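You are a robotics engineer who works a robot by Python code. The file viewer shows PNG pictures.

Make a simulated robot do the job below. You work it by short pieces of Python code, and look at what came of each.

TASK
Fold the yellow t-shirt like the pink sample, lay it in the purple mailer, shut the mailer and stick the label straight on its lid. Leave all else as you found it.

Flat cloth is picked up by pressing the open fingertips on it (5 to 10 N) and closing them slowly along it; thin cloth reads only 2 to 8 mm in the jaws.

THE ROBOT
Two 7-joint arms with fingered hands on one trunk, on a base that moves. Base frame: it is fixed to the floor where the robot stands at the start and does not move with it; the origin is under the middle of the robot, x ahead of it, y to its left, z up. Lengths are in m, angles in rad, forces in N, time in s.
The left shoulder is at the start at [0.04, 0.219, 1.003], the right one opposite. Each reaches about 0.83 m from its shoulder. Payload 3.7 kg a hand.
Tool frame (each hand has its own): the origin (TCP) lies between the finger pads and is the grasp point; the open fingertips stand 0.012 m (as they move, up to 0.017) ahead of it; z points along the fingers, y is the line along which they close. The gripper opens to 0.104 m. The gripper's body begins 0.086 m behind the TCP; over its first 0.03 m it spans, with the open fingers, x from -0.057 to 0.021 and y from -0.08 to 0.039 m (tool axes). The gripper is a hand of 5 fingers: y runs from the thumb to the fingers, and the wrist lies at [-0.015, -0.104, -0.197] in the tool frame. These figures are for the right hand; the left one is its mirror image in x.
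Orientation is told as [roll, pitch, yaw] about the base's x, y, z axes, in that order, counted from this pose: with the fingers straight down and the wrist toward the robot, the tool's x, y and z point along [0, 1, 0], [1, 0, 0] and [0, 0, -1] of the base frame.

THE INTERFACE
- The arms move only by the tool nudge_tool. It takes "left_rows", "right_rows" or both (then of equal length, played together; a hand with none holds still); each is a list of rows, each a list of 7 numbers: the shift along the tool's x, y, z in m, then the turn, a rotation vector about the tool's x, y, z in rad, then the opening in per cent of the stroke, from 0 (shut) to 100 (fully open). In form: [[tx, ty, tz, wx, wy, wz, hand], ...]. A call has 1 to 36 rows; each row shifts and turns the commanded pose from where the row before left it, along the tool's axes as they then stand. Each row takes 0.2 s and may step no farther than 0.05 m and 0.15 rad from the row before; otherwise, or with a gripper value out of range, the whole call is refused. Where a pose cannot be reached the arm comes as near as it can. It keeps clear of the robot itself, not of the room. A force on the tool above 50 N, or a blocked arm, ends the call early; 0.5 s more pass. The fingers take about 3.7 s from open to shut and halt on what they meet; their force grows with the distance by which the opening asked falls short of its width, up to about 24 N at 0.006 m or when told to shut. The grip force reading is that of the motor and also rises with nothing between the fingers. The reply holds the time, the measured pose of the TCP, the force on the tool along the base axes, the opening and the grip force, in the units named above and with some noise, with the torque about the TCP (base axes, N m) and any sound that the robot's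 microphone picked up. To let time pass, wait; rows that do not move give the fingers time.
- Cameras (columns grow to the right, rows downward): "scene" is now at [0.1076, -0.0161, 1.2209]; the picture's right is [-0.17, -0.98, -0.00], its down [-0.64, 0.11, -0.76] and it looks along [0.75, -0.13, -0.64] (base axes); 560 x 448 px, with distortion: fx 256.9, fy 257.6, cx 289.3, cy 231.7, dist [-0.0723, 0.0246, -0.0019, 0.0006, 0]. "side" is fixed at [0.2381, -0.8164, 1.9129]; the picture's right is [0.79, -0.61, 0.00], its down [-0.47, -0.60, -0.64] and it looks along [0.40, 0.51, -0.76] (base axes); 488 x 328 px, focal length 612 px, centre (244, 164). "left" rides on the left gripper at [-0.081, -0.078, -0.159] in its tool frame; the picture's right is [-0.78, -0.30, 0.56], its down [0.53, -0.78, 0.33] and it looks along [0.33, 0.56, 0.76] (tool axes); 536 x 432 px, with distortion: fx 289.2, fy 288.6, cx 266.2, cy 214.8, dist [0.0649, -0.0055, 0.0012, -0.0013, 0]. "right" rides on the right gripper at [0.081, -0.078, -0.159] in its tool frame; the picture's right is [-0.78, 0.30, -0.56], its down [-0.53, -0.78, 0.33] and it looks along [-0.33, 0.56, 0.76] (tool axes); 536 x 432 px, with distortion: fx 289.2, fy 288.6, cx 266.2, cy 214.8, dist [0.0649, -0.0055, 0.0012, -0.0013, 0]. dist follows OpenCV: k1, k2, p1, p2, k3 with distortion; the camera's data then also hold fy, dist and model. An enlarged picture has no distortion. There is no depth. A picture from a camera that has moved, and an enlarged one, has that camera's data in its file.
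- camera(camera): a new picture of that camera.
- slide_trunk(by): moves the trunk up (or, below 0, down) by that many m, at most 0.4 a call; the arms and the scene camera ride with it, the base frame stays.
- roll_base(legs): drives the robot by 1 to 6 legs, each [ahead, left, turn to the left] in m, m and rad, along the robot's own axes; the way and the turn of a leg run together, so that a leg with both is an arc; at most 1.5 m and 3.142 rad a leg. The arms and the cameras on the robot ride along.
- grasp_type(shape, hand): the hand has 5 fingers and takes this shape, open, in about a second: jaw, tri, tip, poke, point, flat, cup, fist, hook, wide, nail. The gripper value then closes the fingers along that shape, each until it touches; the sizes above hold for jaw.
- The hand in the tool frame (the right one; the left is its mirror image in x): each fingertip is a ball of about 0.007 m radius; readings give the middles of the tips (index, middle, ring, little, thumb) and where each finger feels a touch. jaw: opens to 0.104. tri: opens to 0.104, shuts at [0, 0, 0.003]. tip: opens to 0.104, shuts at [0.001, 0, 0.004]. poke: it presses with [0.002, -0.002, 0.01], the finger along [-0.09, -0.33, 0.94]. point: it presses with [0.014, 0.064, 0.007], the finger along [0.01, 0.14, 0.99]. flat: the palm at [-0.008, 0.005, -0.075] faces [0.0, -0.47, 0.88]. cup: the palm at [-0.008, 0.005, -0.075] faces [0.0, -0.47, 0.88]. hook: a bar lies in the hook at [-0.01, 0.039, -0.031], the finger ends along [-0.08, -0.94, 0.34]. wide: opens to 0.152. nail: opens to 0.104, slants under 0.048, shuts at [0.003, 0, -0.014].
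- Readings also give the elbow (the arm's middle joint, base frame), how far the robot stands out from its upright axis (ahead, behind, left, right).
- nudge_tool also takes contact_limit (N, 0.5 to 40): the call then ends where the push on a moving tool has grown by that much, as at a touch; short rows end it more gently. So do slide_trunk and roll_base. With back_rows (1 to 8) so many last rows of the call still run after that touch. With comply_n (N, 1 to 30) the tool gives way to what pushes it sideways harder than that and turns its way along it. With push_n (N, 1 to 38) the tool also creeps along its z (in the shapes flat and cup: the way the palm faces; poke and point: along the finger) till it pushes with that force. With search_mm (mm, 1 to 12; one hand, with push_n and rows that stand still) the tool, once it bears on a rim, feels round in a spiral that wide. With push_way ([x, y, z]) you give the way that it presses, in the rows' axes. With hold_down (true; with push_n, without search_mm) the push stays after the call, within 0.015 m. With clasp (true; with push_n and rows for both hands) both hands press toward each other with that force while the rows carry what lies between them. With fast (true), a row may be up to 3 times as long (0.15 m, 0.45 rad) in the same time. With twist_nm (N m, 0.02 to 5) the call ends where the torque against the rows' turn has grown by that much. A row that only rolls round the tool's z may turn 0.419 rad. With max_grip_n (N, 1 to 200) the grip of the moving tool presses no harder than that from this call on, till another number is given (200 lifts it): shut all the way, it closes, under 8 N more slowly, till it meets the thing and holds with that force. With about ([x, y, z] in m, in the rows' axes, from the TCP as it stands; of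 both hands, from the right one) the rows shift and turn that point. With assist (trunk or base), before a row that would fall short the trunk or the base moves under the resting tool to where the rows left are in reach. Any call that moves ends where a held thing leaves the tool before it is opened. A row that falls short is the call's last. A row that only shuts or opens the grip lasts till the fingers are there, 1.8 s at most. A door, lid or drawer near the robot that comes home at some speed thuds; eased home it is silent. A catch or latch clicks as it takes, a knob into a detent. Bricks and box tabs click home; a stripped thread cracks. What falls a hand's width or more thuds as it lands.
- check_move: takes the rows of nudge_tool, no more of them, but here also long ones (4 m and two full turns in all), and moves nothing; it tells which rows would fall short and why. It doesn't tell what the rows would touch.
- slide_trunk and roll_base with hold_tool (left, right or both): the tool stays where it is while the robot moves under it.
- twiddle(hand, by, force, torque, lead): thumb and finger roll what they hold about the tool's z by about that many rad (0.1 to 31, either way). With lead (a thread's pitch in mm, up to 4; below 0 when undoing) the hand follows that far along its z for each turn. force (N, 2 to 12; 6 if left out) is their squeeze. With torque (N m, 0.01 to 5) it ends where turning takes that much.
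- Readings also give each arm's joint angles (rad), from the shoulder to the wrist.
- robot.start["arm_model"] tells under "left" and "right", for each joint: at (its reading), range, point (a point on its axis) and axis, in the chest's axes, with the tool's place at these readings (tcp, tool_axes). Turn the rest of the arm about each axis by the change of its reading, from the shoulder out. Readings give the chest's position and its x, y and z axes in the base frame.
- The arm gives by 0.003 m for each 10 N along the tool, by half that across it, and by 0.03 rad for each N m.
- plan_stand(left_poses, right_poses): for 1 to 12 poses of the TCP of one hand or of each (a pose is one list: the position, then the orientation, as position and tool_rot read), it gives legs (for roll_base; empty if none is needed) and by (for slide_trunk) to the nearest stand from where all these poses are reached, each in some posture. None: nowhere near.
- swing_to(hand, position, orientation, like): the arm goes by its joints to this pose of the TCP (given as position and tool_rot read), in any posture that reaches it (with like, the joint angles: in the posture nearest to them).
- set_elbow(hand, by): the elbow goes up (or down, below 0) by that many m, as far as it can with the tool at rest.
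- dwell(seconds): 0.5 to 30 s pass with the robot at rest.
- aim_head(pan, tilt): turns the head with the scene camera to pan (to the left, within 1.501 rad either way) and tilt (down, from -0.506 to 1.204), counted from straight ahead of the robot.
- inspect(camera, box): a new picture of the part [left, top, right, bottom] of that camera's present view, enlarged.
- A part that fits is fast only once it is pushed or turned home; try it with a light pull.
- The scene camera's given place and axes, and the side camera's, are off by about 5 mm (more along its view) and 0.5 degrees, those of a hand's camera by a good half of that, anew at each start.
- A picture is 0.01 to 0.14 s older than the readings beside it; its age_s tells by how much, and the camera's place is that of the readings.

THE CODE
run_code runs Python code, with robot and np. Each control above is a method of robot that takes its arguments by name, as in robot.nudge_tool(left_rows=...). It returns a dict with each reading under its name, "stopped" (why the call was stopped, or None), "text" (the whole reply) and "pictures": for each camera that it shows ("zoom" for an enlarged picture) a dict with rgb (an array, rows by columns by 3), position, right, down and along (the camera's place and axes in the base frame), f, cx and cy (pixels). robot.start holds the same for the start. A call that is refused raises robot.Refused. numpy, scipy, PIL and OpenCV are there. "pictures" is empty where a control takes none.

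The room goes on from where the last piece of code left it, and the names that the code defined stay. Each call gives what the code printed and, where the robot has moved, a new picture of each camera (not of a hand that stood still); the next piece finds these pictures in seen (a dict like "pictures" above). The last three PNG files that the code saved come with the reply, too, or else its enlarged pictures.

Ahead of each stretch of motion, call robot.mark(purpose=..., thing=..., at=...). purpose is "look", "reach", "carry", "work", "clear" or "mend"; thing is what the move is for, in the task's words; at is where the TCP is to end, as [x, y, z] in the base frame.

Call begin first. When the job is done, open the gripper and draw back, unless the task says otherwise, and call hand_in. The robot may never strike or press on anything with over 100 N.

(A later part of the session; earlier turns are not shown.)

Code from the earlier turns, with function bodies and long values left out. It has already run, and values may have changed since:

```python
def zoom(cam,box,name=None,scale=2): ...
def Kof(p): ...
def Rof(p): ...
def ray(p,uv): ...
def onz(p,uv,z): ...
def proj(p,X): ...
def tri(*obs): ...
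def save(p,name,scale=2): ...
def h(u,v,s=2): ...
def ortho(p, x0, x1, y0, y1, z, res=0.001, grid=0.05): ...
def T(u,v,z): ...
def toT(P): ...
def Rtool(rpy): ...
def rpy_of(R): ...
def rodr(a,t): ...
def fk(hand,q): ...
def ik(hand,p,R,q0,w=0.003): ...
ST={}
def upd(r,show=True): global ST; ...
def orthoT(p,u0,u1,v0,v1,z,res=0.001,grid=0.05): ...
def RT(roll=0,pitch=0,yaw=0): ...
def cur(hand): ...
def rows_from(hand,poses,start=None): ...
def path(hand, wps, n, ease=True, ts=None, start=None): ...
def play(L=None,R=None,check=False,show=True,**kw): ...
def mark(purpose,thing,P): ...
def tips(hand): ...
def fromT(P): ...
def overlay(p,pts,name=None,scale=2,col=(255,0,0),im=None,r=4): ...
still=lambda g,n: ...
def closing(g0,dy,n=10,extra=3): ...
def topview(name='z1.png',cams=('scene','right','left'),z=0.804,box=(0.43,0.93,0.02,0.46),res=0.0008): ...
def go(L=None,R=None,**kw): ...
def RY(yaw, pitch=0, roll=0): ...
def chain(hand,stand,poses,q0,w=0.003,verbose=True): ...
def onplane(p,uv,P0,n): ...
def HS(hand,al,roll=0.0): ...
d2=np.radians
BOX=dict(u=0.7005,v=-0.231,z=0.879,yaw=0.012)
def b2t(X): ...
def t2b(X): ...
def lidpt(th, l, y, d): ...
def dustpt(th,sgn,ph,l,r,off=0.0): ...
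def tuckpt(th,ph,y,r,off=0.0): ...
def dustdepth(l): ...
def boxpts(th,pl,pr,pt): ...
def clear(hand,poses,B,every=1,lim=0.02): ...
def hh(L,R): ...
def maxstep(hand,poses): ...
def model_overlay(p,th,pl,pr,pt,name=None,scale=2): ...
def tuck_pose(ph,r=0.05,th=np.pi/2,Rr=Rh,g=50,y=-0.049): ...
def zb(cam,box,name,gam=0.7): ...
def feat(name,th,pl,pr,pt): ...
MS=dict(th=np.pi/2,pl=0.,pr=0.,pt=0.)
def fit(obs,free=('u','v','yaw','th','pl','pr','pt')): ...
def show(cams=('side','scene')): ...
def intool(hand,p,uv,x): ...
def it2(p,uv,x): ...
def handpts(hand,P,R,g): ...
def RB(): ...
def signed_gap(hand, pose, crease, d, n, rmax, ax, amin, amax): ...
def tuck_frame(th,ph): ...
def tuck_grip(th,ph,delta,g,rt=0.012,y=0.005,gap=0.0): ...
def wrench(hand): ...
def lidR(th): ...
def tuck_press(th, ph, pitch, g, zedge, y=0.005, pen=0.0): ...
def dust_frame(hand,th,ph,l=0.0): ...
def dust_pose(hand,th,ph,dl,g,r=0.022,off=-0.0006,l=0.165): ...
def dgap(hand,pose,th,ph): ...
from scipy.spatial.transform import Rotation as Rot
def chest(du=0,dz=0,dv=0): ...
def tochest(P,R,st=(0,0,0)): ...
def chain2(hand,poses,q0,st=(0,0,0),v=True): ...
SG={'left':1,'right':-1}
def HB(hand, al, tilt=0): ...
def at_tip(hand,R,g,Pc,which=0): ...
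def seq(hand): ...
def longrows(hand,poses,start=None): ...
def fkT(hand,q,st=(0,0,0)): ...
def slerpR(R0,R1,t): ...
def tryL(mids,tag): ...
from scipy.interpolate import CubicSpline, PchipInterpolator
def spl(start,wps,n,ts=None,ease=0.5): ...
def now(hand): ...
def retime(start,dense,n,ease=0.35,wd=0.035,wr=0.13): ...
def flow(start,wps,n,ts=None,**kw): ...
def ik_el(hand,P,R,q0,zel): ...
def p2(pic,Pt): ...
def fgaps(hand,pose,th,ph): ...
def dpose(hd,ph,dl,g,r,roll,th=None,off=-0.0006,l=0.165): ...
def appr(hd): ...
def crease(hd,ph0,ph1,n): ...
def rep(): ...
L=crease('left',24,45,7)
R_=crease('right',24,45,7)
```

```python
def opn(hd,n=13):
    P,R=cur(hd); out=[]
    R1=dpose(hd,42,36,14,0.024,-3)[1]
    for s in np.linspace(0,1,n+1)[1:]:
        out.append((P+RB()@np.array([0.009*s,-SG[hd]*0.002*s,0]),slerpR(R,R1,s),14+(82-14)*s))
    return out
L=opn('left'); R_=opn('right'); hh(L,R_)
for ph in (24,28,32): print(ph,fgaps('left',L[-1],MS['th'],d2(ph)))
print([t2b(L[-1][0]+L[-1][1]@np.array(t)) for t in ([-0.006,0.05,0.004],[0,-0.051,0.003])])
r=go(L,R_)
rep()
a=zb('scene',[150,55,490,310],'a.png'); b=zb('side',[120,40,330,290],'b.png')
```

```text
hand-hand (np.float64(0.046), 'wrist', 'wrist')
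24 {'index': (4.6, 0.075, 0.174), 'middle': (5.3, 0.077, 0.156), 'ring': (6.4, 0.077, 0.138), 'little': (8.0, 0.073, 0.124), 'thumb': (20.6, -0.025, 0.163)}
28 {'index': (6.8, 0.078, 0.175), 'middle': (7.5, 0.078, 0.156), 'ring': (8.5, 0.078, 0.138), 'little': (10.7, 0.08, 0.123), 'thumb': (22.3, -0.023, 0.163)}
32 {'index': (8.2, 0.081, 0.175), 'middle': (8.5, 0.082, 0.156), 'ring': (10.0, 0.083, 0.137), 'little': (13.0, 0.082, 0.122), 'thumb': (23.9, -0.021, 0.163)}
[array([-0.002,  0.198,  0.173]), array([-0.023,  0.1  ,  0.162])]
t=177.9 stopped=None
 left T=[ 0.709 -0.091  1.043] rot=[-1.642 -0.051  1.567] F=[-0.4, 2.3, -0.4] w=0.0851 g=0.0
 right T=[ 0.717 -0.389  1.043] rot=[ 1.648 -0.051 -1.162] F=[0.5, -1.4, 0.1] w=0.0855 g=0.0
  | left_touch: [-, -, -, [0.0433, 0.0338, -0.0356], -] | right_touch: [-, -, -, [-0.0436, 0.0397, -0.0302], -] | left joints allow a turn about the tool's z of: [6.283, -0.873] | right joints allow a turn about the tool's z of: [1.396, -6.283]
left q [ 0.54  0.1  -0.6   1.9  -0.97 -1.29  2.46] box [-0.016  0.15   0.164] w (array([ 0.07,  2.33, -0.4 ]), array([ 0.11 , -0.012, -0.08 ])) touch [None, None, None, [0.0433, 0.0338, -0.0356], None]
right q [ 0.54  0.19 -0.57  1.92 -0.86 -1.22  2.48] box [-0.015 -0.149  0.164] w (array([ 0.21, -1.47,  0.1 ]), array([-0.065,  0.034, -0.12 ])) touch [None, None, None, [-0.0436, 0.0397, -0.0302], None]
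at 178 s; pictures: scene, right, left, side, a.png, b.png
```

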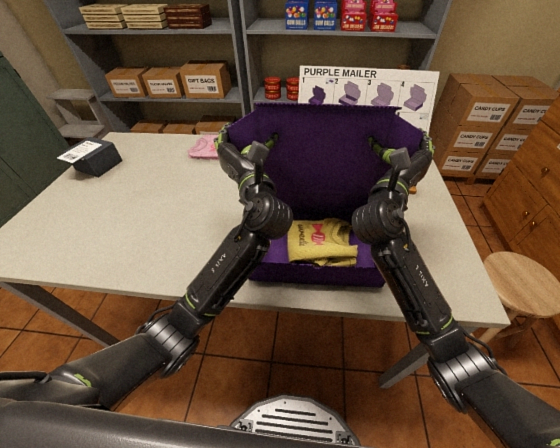

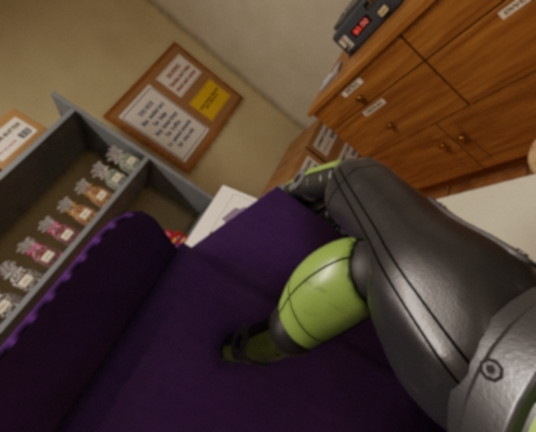

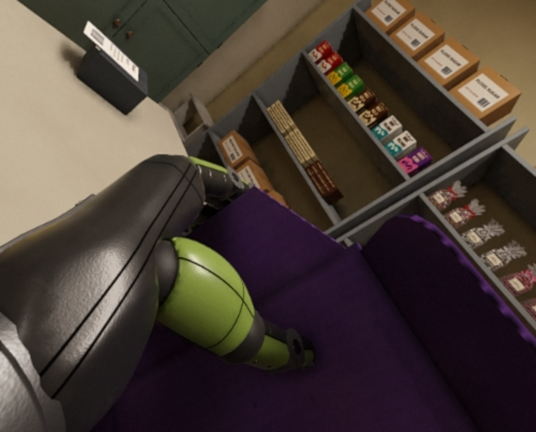

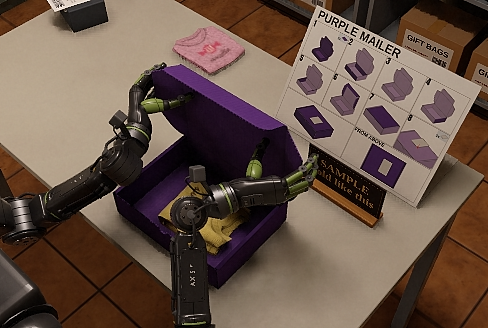

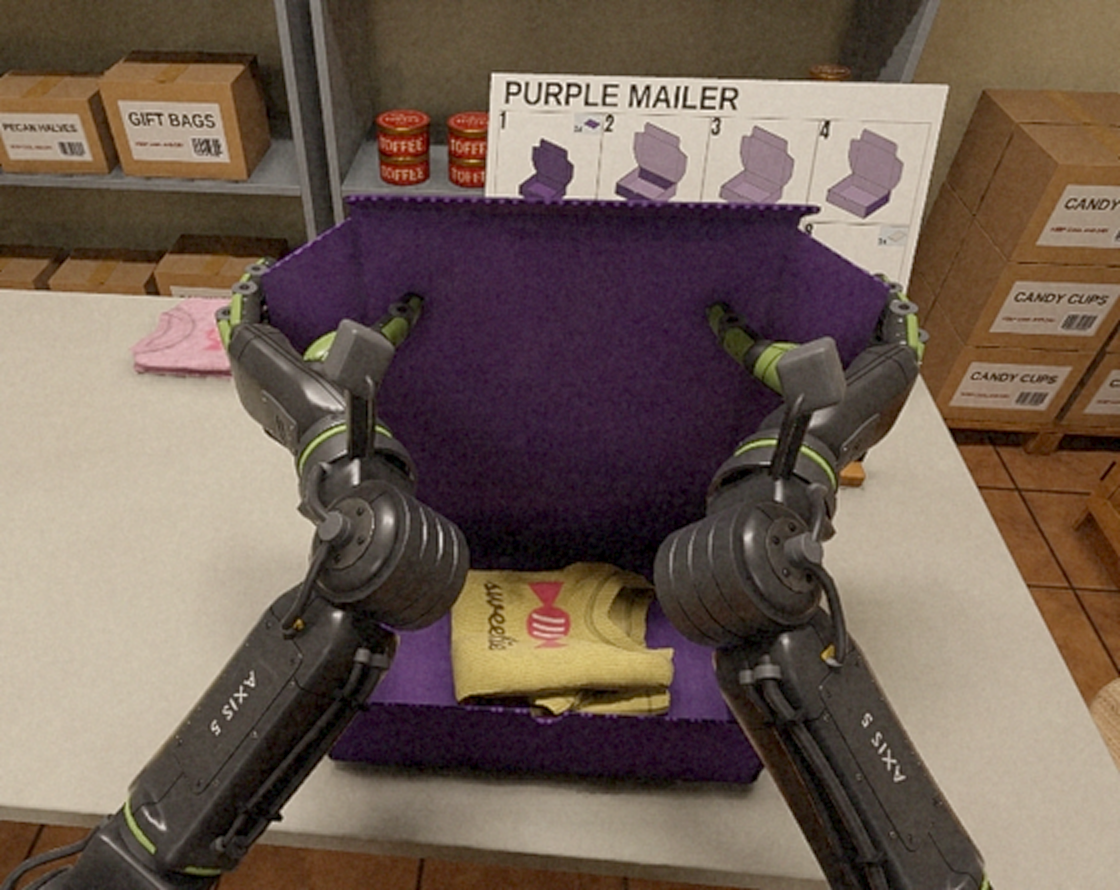

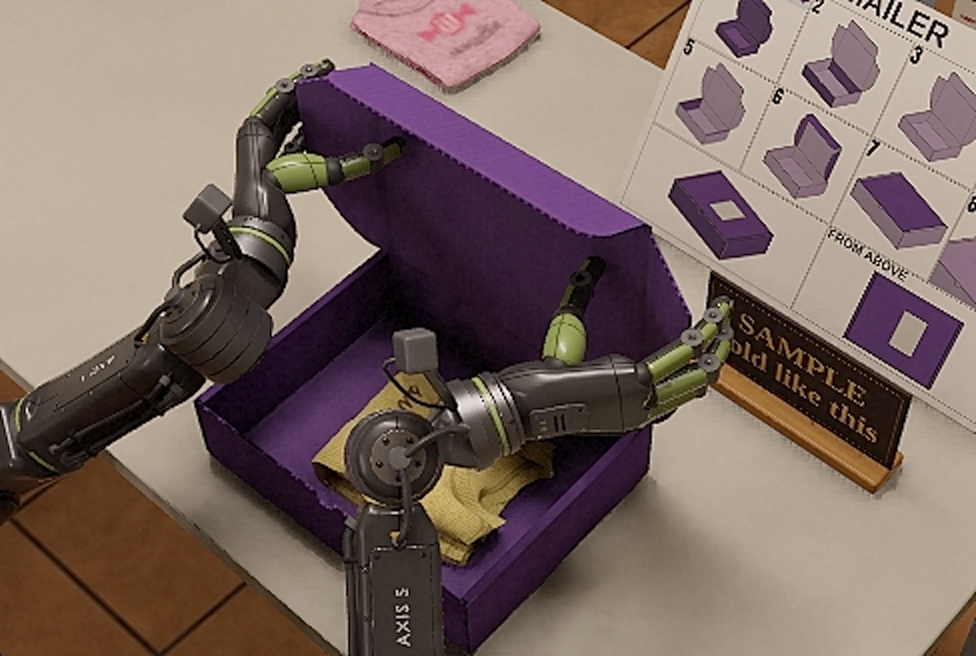

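```python
a=zb('scene',[200,80,450,300],'a.png'); b=zb('side',[140,50,320,290],'b.png')
print(a['rgb'].shape,b['rgb'].shape)
def draw(pic,name,ms=None):
    import cv2
    from PIL import Image
    ms=MS if ms is None else ms
    im=(255*(pic['rgb']/255.)**0.6).astype(np.uint8); im=cv2.resize(im,None,fx=2,fy=2,interpolation=cv2.INTER_CUBIC)
    th=ms['th']; segs=[]
    c=lambda x,y,z:b2t(np.array([x,y,z]))
    segs.append([c(0,.148,-.003),c(-.222,.148,-.003),c(-.222,-.148,-.003),c(0,-.148,-.003)])
    segs.append([c(-.222,.148,-.003),c(-.222,.148,-.077),c(-.222,-.148,-.077),c(-.222,-.148,-.003)])
    segs.append([lidpt(th,0,.1355,0),lidpt(th,.218,.1355,0),lidpt(th,.218,-.1355,0),lidpt(th,0,-.1355,0)])
    for s,ph in((1,ms['pl']),(-1,ms['pr'])):
        segs.append([dustpt(th,s,ph,l,r) for l,r in((.21,0),(.185,.063),(.09,.063),(.045,.045),(.005,.018))])
    segs.append([tuckpt(th,ms['pt'],y,r) for y,r in((.1355,0),(.1355,.066),(-.1355,.066),(-.1355,0))])
    for sg in segs:
        for p0,p1 in zip(sg[:-1],sg[1:]):
            for t in np.linspace(0,1,12):
                q=2*p2(pic,p0+(p1-p0)*t)+0.5; cv2.circle(im,(int(round(q[0])),int(round(q[1]))),1,(0,255,0),-1)
    Image.fromarray(im).save(name)
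MS['pl']=d2(33); MS['pr']=d2(28)
draw(a,'a.png'); draw(b,'b.png')
```

```text
(445, 560, 3) (328, 488, 3)
at 178 s; pictures: a.png, b.png
```

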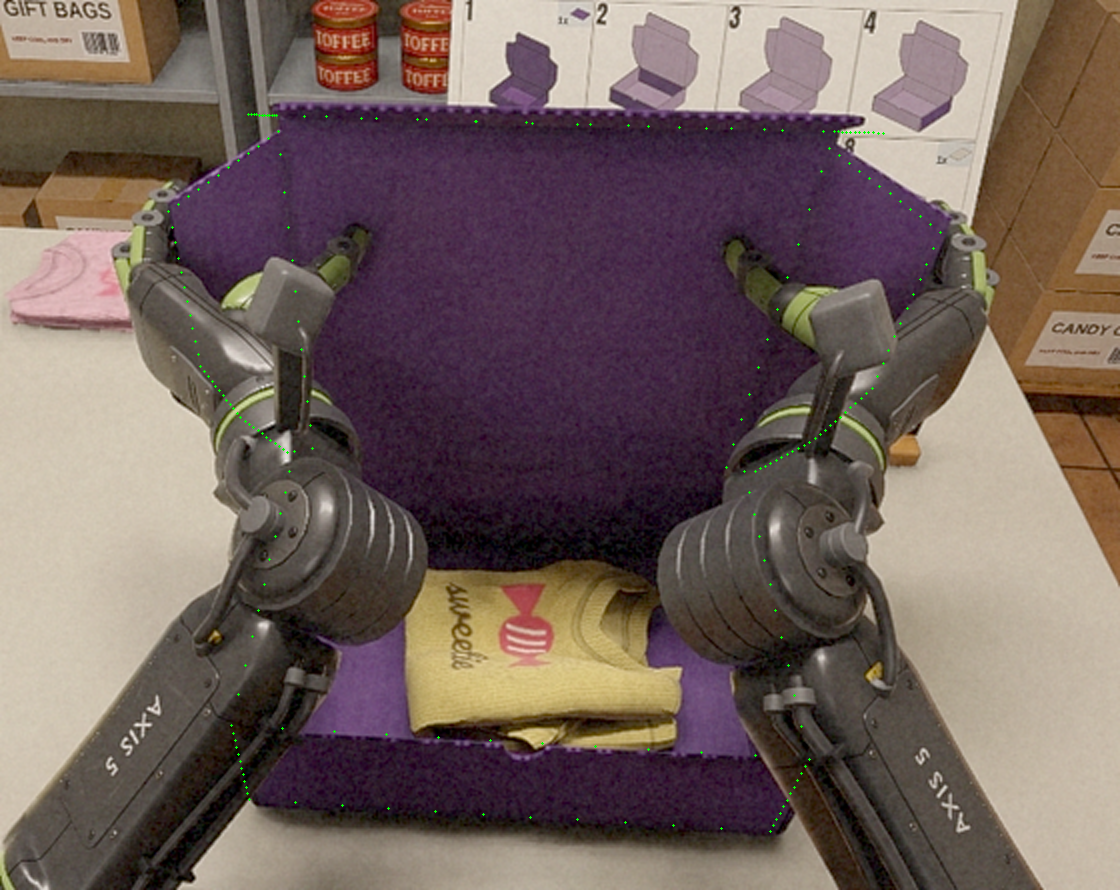

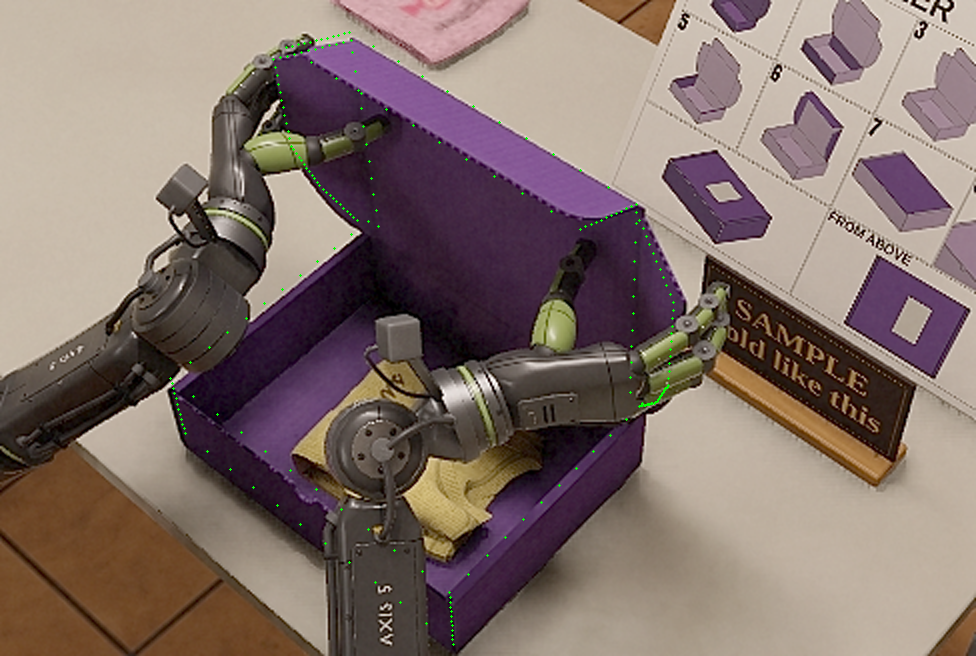

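```python
BOX['v']-=0.0015; BOX['u']-=0.001; BOX['yaw']+=d2(0.3); MS['th']=d2(88)
def HR(hand,al,roll=0,tilt=0):
    # handshake at angle al; roll about tool z (index inboard), tilt down about tool y
    R=HB(hand,al,tilt)
    return R@Rot.from_rotvec([0,0,SG[hand]*d2(roll)]).as_matrix()
for hd in('left','right'):
    R=HR(hd,78,10); print(hd,'little tip y',(RB().T@R@np.array([SG[hd]*0.043,0,0])).round(4))
```

```text
left little tip y [ 0.002  0.007 -0.042]
right little tip y [ 0.002 -0.007 -0.042]
at 178 s; pictures: none, as the robot has not moved
```

```python
LC=0.172
def edgepose(hd,ph,al,roll=10,zc=-0.017,g=82,gap=0.0,th=None,l=None):
    th=MS['th'] if th is None else th; s=SG[hd]
    R=HR(hd,al,roll); E=dustpt(th,s,d2(ph),LC if l is None else l,0.064,0.0015)+RB()@np.array([0,s*gap,0])
    return (E-R@np.array([-s*0.008,0.0435,zc]),R,g)
for hd in('left','right'): print(t2b(cur(hd)[0]),t2b(edgepose(hd,20,77,gap=0.005)[0]))
def ease_to(hd):
    s=SG[hd]; e=edgepose(hd,20,77,gap=0.005); P,R=cur(hd)
    m=(P+RB()@np.array([0.002,s*0.004,0]),slerpR(R,e[1],0.7),82)
    return spl(now(hd),[m,e],6,ts=[0.55,1.0])
L=ease_to('left'); R_=ease_to('right'); hh(L,R_)
r=go(L,R_)
rep()
a=zb('scene',[200,80,450,300],'a.png'); b=zb('side',[140,50,320,290],'b.png')
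MS['pl']=MS['pr']=d2(22); draw(a,'a.png'); draw(b,'b.png')
```

```text
[-0.014  0.151  0.164] [-0.019  0.157  0.156]
[-0.015 -0.148  0.164] [-0.019 -0.157  0.156]
hand-hand (np.float64(0.063), 'wrist', 'wrist')
t=179.6 stopped=None
 left T=[ 0.704 -0.085  1.035] rot=[-1.573 -0.169  1.552] F=[0.2, 0.2, -0.2] w=0.0851 g=0.0
 right T=[ 0.712 -0.398  1.035] rot=[ 1.571 -0.175 -1.143] F=[0.0, 1.0, 0.2] w=0.0861 g=0.0
  | left joints allow a turn about the tool's z of: [6.283, -1.396] | right joints allow a turn about the tool's z of: [1.745, -3.84]
left q [ 0.58  0.23 -0.69  1.94 -0.9  -1.36  2.41] box [-0.019  0.157  0.156] w (array([ 0.24,  0.15, -0.2 ]), array([ 0.013, -0.033,  0.   ])) touch None
right q [ 0.53  0.26 -0.58  1.96 -0.82 -1.21  2.37] box [-0.02  -0.156  0.156] w (array([0.2 , 0.98, 0.2 ]), array([ 0.026,  0.025, -0.15 ])) touch None
at 180 s; pictures: scene, right, left, side, a.png, b.png
```

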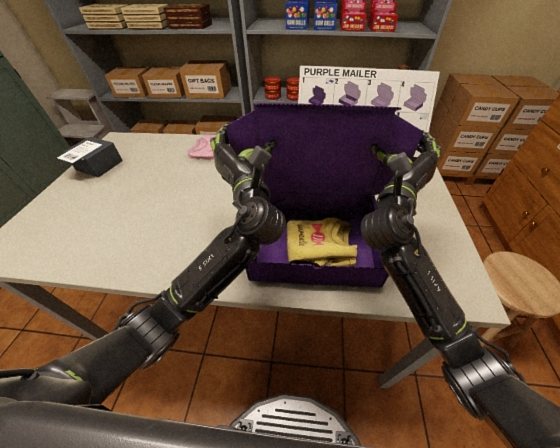

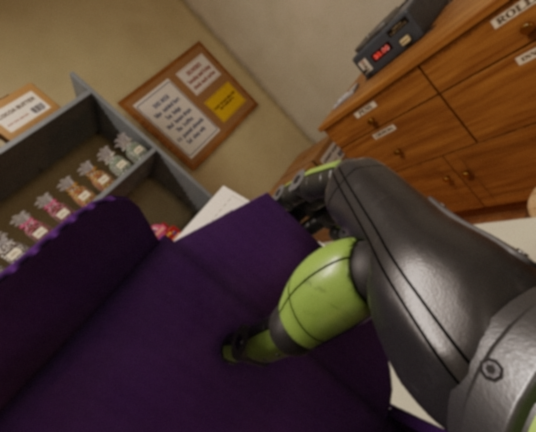

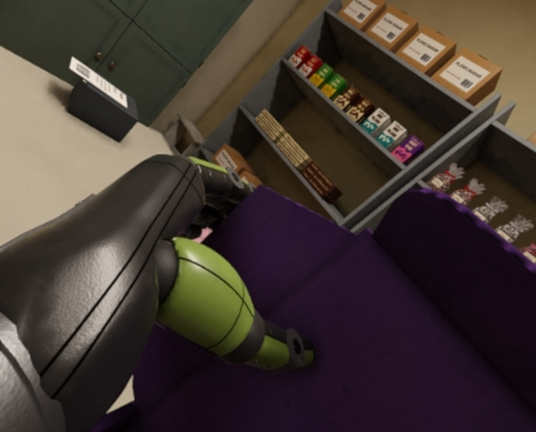

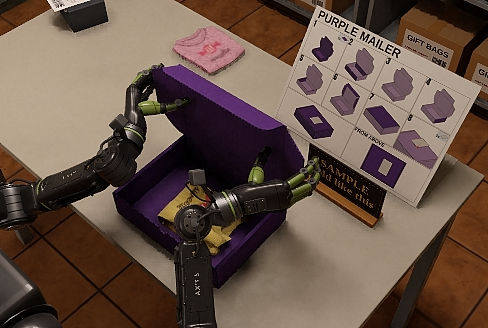

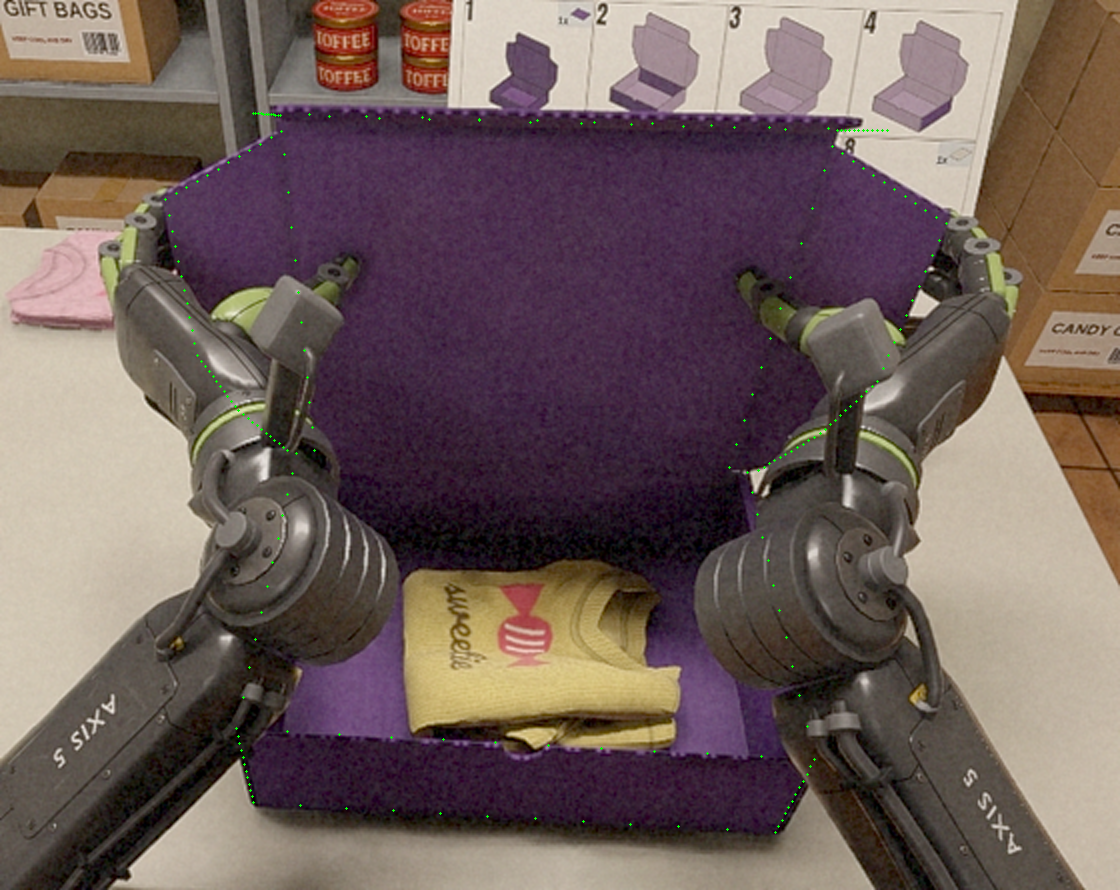

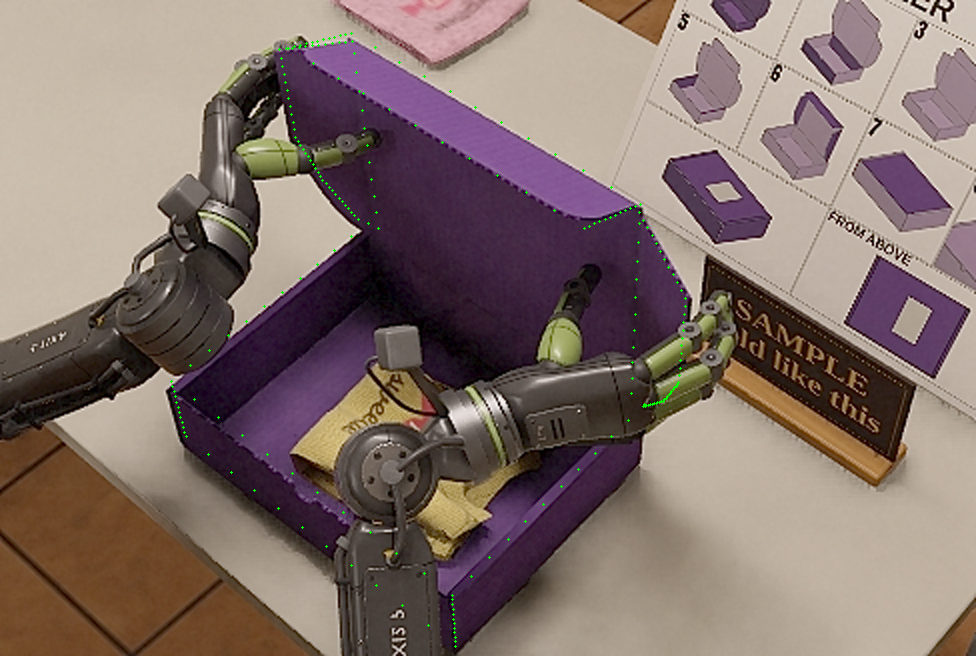

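```python
def press1(hd):
    out=[edgepose(hd,21,77,zc=-0.014,gap=0.003),edgepose(hd,22,77,zc=-0.014,gap=0.0)]
    for ph in np.linspace(22,63,12)[1:]:
        al=77-10*((ph-22)/41)
        out.append(edgepose(hd,ph,al,zc=-0.014))
    return out
L=press1('left'); R_=press1('right'); hh(L,R_); print(maxstep('left',L))
def tippos(hd,pose,g=None):
    g=pose[2] if g is None else g
    return pose[0]+pose[1]@np.array([-SG[hd]*0.006,0.0072+0.104*g/200,0.004])
def flapco(hd,P,th,ph):
    s=SG[hd]; o=dustpt(th,s,ph,0,0)
    return np.array([(P-o)@(dustpt(th,s,ph,*e)-o) for e in((1,0,0),(0,1,0),(0,0,1))])
print(flapco('left',tippos('left',L[-1]),MS['th'],d2(63)), ST['left_fingertips'])
mark('work','side flaps of the purple mailer',R_[-1][0])
r=go(L,R_)
rep()
a=zb('scene',[200,80,450,300],'a.png'); b=zb('side',[140,50,320,290],'b.png')
MS['pl']=MS['pr']=d2(63); draw(a,'a.png'); draw(b,'b.png')
```

```text
hand-hand (np.float64(0.078), 'wrist', 'wrist')
(np.float64(0.005), np.float64(0.016))
[0.17  0.047 0.009] [[-0.0064, 0.05, 0.004], [0.0113, 0.0494, 0.0047], [0.0278, 0.0498, 0.0], [0.0423, 0.0516, -0.0159], [0.0001, -0.0506, 0.0036]]
t=182.6 stopped=None
 left T=[ 0.658 -0.12   1.034] rot=[-1.567 -0.173  1.374] F=[-0.8, 3.6, 0.6] w=0.0851 g=0.0
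 right T=[ 0.666 -0.367  1.034] rot=[ 1.571 -0.175 -0.965] F=[0.6, -2.5, 0.7] w=0.0861 g=0.1
  | left_touch: [[-0.0088, 0.0413, -0.0199], -, -, -, -] | right_touch: [[0.0086, 0.0436, -0.0142], -, -, -, -] | left joints allow a turn about the tool's z of: [6.283, -1.222] | right joints allow a turn about the tool's z of: [2.094, -3.84]
left q [ 0.49  0.28 -0.74  2.13 -0.83 -1.32  2.36] box [-0.066  0.123  0.155] w (array([-0.05,  3.69,  0.6 ]), array([-0.016, -0.027, -0.04 ])) touch [[-0.0088, 0.0413, -0.0199], None, None, None, None]
right q [ 0.44  0.34 -0.61  2.15 -0.71 -1.16  2.33] box [-0.066 -0.124  0.155] w (array([ 0.08, -2.57,  0.7 ]), array([ 0.039, -0.008, -0.14 ])) touch [[0.0086, 0.0436, -0.0142], None, None, None, None]
at 183 s; pictures: scene, right, left, side, a.png, b.png
```

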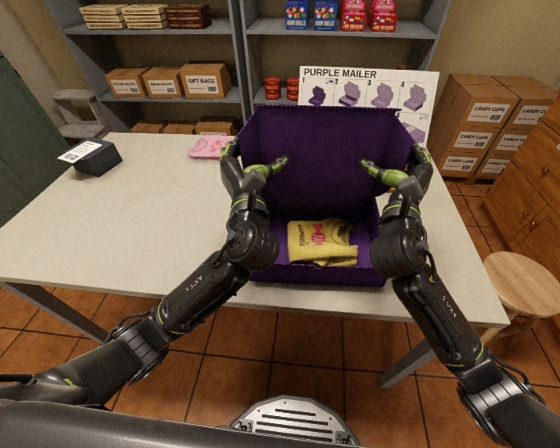

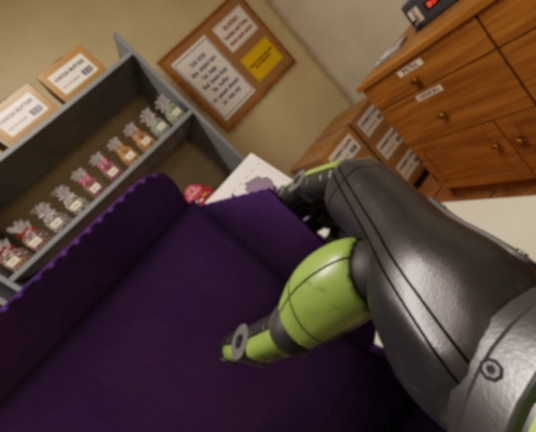

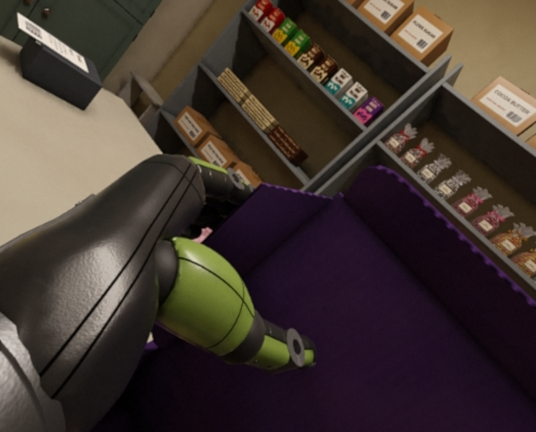

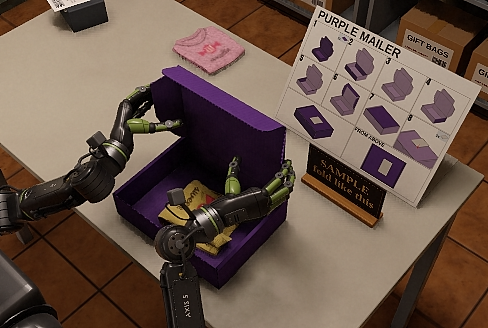

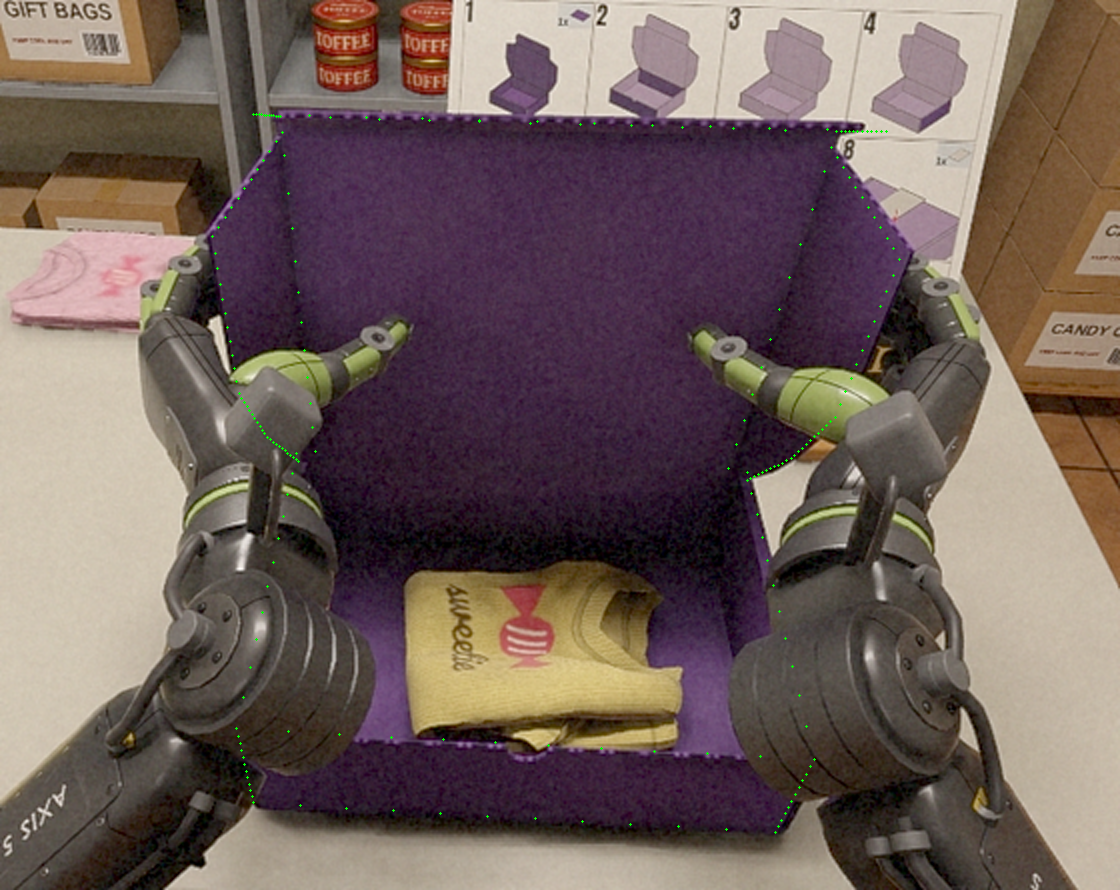

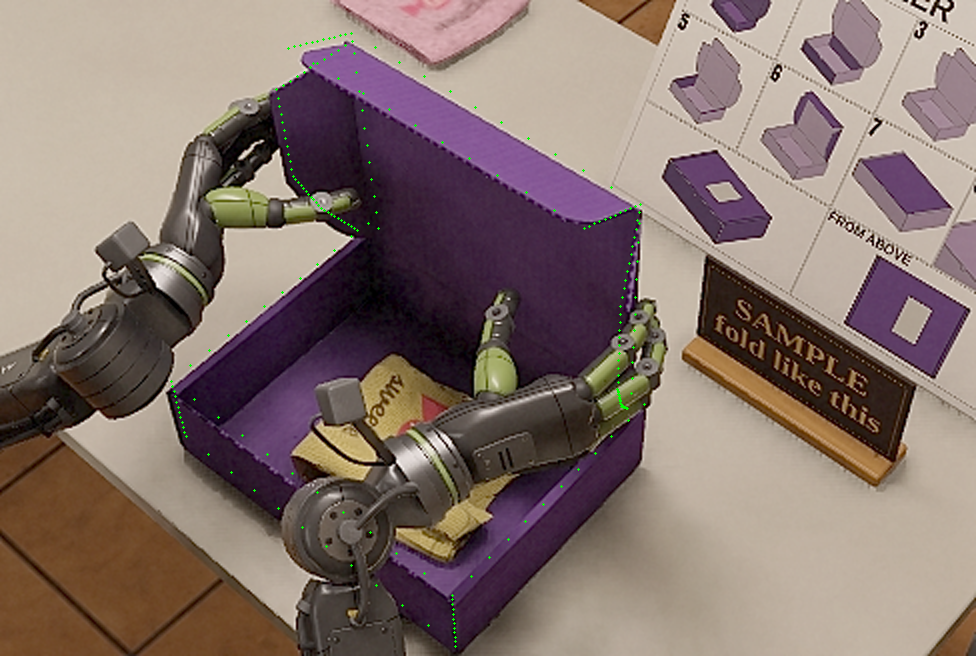

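```python
RT0={'left':0.044,'right':0.047}
def tippose(hd,th,ph,al,roll,tilt,rt,l=0.170,g=82,off=0.0085):
    s=SG[hd]; R=HR(hd,al,roll,tilt); C=dustpt(d2(th),s,d2(ph),l,rt,off)
    return (C-R@np.array([-s*0.006,0.0072+0.104*g/200,0.004]),R,g)
def press2(hd):
    out=[]
    for s in np.linspace(0,1,11)[1:]:
        ph=64+(101-64)*s; al=67-17*s
        rt=RT0[hd]-0.007*d2(max(0,(ph-al)))
        out.append(tippose(hd,88,ph,al,10,0,rt))
    return out
L=press2('left'); R_=press2('right'); hh(L,R_); print(maxstep('left',L),maxstep('right',R_))
print(flapco('left',tippos('left',L[-1]),MS['th'],d2(101)))
mark('work','side flaps of the purple mailer',R_[-1][0])
r=go(L,R_)
rep()
a=zb('scene',[200,80,450,300],'a.png'); b=zb('side',[140,50,320,290],'b.png')
MS['pl']=MS['pr']=d2(101); draw(a,'a.png'); draw(b,'b.png')
```

```text
hand-hand (np.float64(0.1), 'wrist', 'wrist')
(np.float64(0.005), np.float64(0.03)) (np.float64(0.006), np.float64(0.031))
[0.17  0.038 0.009]
t=185.1 stopped=None
 left T=[ 0.646 -0.14   1.033] rot=[-1.575 -0.173  1.087] F=[-1.1, 4.3, 0.3] w=0.0858 g=0.1
 right T=[ 0.649 -0.346  1.033] rot=[ 1.576 -0.173 -0.675] F=[0.9, -2.7, 0.9] w=0.0865 g=0.2
  | left_touch: [[-0.0071, 0.046, 0.008], -, -, -, -] | right_touch: [[0.007, 0.0454, 0.0078], -, -, -, -] | left joints allow a turn about the tool's z of: [3.84, -1.92] | right joints allow a turn about the tool's z of: [1.92, -0.698]
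left q [ 0.47  0.45 -0.71  2.22 -0.58 -1.09  2.4 ] box [-0.079  0.104  0.154] w (array([-0.2 ,  4.43,  0.3 ]), array([-0.038, -0.033,  0.1  ])) touch [[-0.0071, 0.046, 0.008], None, None, None, None]
right q [ 0.41  0.52 -0.58  2.22 -0.44 -0.93  2.36] box [-0.082 -0.102  0.154] w (array([ 0.33, -2.83,  0.9 ]), array([ 0.051, -0.   , -0.22 ])) touch [[0.007, 0.0454, 0.0078], None, None, None, None]
at 185 s; pictures: scene, right, left, side, a.png, b.png
```

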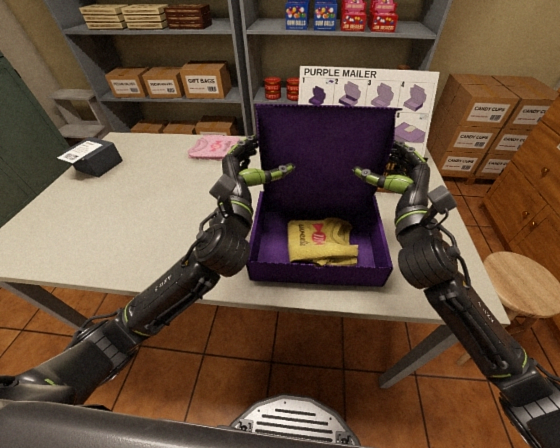

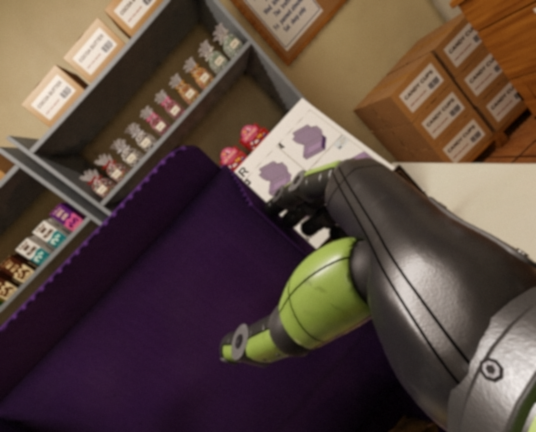

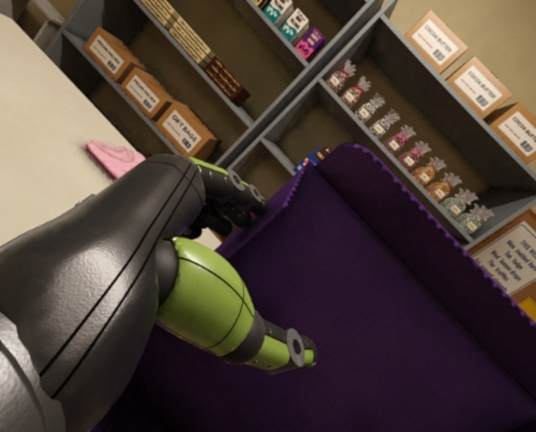

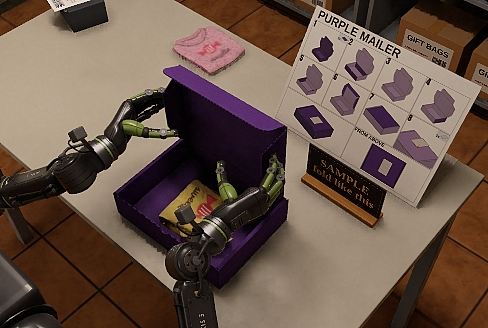

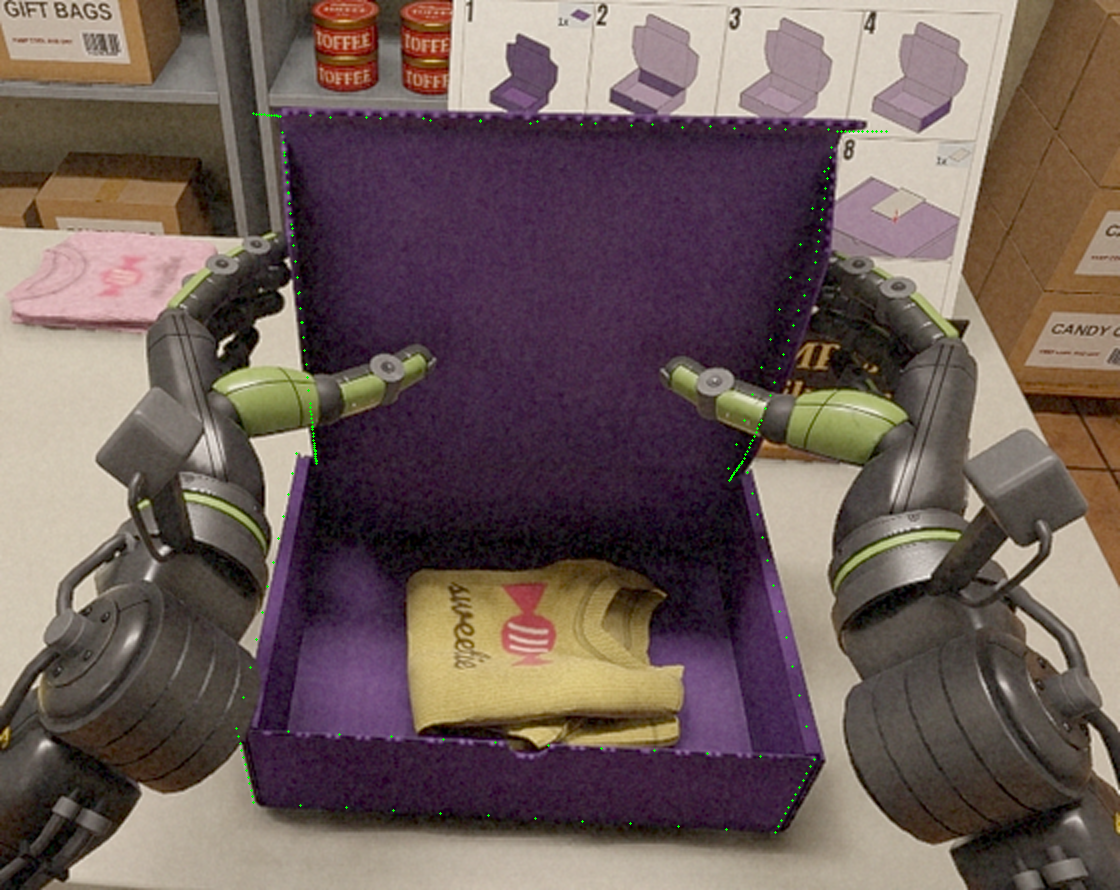

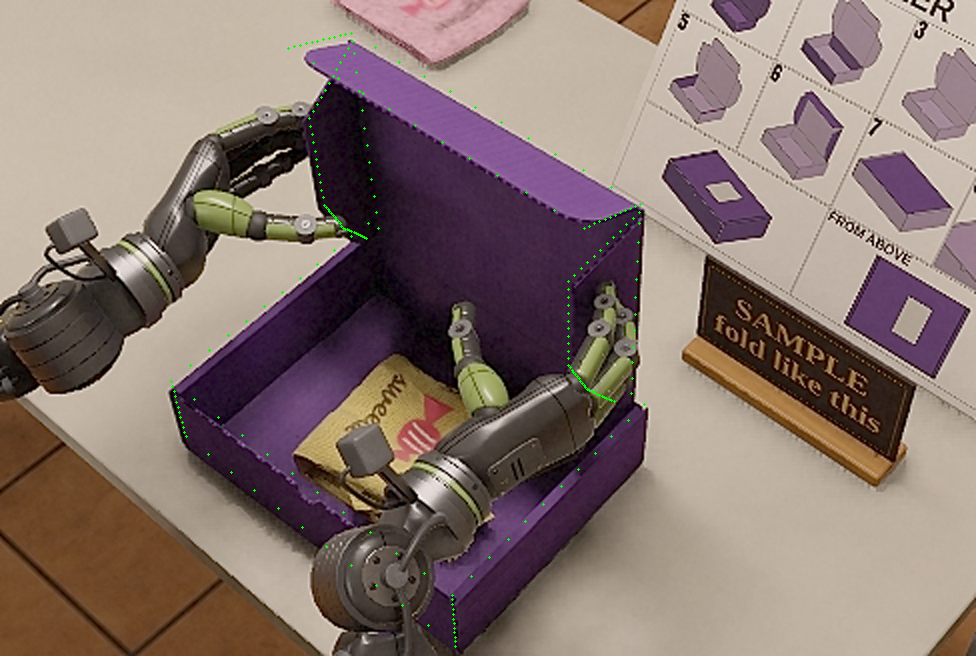

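```python
BOX['v']-=0.001
def ori(hd,th,psi,al,tau):
    s=SG[hd]; th=d2(th); lh=np.array([-np.cos(th),0,np.sin(th)]); nh=np.array([-np.sin(th),0,-np.cos(th)])
    t=np.cos(d2(al))*(np.cos(d2(psi))*nh+np.sin(d2(psi))*lh)-s*np.sin(d2(al))*np.array([0,1.,0])
    y=-t; z0=np.array([0,-s,0.]); z0=z0-(z0@y)*y; z0/=np.linalg.norm(z0)
    d=np.cross(y,z0); d=d if d[2]<0 else -d
    z=np.cos(d2(tau))*z0+np.sin(d2(tau))*d
    return RB()@np.column_stack([np.cross(y,z),y,z])
def flapR(hd,th,ph):
    s=SG[hd]; o=dustpt(th,s,ph,0,0)
    return np.column_stack([dustpt(th,s,ph,*e)-o for e in((1,0,0),(0,1,0),(0,0,1))])
def idx(hd,g): return np.array([-SG[hd]*0.006,0.0072+0.104*g/200,0.004])
def thb(hd,g): return np.array([0,-0.0078-0.104*g/200,0.003])
def rollseq(hd,ths,Rs,gs,phs,lr0,R0,th0,ph0):
    c=np.array([lr0[0],lr0[1],0.0085]); Fp=flapR(hd,d2(th0),d2(ph0)); Rp=R0; out=[]; cs=[]
    for th,R,g,ph in zip(ths,Rs,gs,phs):
        F=flapR(hd,d2(th),d2(ph)); M=(F.T@R)@(Fp.T@Rp).T
        dn=M@np.array([0,0,0.007])-np.array([0,0,0.007]); c=c+np.array([dn[0],dn[1],0])
        C=dustpt(d2(th),SG[hd],d2(ph),*c); out.append((C-R@idx(hd,g),R,float(g))); cs.append(c.copy()); Fp,Rp=F,R
    return out,np.array(cs)
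def lower1(hd,n=24,keys=None):
    P,R0=cur(hd); c0=flapco(hd,P+R0@idx(hd,82),MS['th'],d2(101))
    kt=[0,0.36,0.7,1.0]; kth=[88,63,42,28]
    kR=[R0,ori(hd,63,30,30,22),ori(hd,42,62,17,46),ori(hd,28,88,14,58)]
    rv=PchipInterpolator(kt,np.array([Rot.from_matrix(r@R0.T).as_rotvec() for r in kR])); thi=PchipInterpolator(kt,kth)
    s=np.arange(1,n+1)/n; s=0.6*s+0.4*(0.5-0.5*np.cos(np.pi*s))
    ths=thi(s); Rs=[Rot.from_rotvec(rv(x)).as_matrix()@R0 for x in s]
    out,cs=rollseq(hd,ths,Rs,[82]*n,[101]*n,c0,R0,88,101)
    return out,ths,cs
L,ths,cs=lower1('left'); R_,_,csR=lower1('right')
print(cs[[0,8,16,-1]],csR[-1]); print(maxstep('left',L)); hh(L,R_)
for i in range(0,24,2):
    Bi=boxpts(d2(ths[i]),d2(101),d2(101),d2(65)); print(round(ths[i]),end=' '); clear('left',[L[i]],Bi,lim=0.015)
print()
for hd,S in(('left',L),('right',R_)):
    chain2(hd,[('%d'%ths[i],S[i][0],S[i][1]) for i in range(3,24,4)],ST[hd+'_joint angles'])
r=robot.check_move(left_rows=rows_from('left',L),right_rows=rows_from('right',R_)); print(r['text'][:500])
```

```text
[[0.17  0.037 0.009]
 [0.171 0.035 0.009]
 [0.173 0.031 0.009]
 [0.174 0.03  0.009]] [0.174 0.034 0.009]
(np.float64(0.01), np.float64(0.093))
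hand-hand (np.float64(0.113), 'thumb tip', 'thumb tip')
86 left 0  Lflap:0.0001(index tip)
81 left 0  Lflap:-0.0000(index tip)
76 left 0  Lflap:-0.0001(index tip)
70 left 0  Lflap:-0.0001(index tip)
64 left 0  Lflap:-0.0000(index tip)
57 left 0  Lflap:0.0001(index tip)
51 left 0  Lflap:0.0001(index tip)
45 left 0  Lflap:0.0001(index tip)
40 left 0  lid:0.0146(index mid) Lflap:0.0001(index tip) tuck:0.0131(thumb tip)
35 left 0  lid:0.0119(index mid) Lflap:0.0000(index tip) tuck:0.0130(thumb tip)
32 left 0  lid:0.0101(index mid) Lflap:-0.0000(index tip)
29 left 0  lid:0.0091(index mid) Lflap:-0.0000(index tip)

  78       [ 0.52  0.58 -0.69  2.36 -0.24 -1.19  2.29] err 0.0000 0.000 elbow [0.3  0.16 0.87]
  66       [ 0.61  0.76 -0.63  2.48  0.23 -1.28  2.2 ] err 0.0000 0.000 elbow [0.3  0.2  0.92]
  53       [ 0.75  0.87 -0.58  2.47  0.73 -1.39  2.01] err 0.0000 0.000 elbow [0.31 0.23 0.96]
  42       [ 0.92  0.85 -0.63  2.37  1.05 -1.58  1.81] err 0.0000 0.000 elbow [0.33 0.22 0.98]
  33       [ 1.    0.79 -0.68  2.27  1.19 -1.72  1.73] err 0.0000 0.000 elbow [0.35 0.21 0.99]
  27       [ 1.04  0.75 -0.72  2.19  1.26 -1.79  1.69] err 0.0000 0.000 elbow [0.37 0.2  0.99]
  78       [ 0.46  0.73 -0.57  2.36 -0.07 -1.    2.3 ] err 0.0000 0.000 elbow [ 0.27 -0.65  0.89]
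  66       [ 0.56  0.98 -0.55  2.43  0.4  -1.02  2.2 ] err 0.0000 0.000 elbow [ 0.26 -0.7   0.95]
  53       [ 0.71  1.1  -0.56  2.41  0.92 -1.11  1.9 ] err 0.0000 0.000 elbow [ 0.26 -0.73  1.  ]
  42       [ 0.9   1.05 -0.62  2.31  1.21 -1.37  1.64] err 0.0000 0.000 elbow [ 0.29 -0.72  1.01]
  33       [ 1.    0.97 -0.7   2.21  1.32 -1.56  1.54] err 0.0000 0.000 elbow [ 0.32 -0.7   1.01]
  27       [ 1.06  0.91 -0.75  2.14  1.36 -1.66  1.51] err 0.0000 0.000 elbow [ 0.33 -0.69  1.01]
every row is in reach
left fingertips at the last pose, as now bent (base frame): [[0.566, -0.013, 0.933], [0.556, 0.0, 0.927], [0.548, 0.014, 0.923], [0.543, 0.035, 0.931], [0.482, -0.048, 0.974]]
right fingertips at the last pose, as now bent (base frame): [[0.62, -0.281, 0.93], [0.617, -0.296, 0.923], [0.614, -0.312, 0.919], [0.616, -0.332, 0.927], [0.529, -0.282, 0.97]]
at 185 s; pictures: scene, side
```

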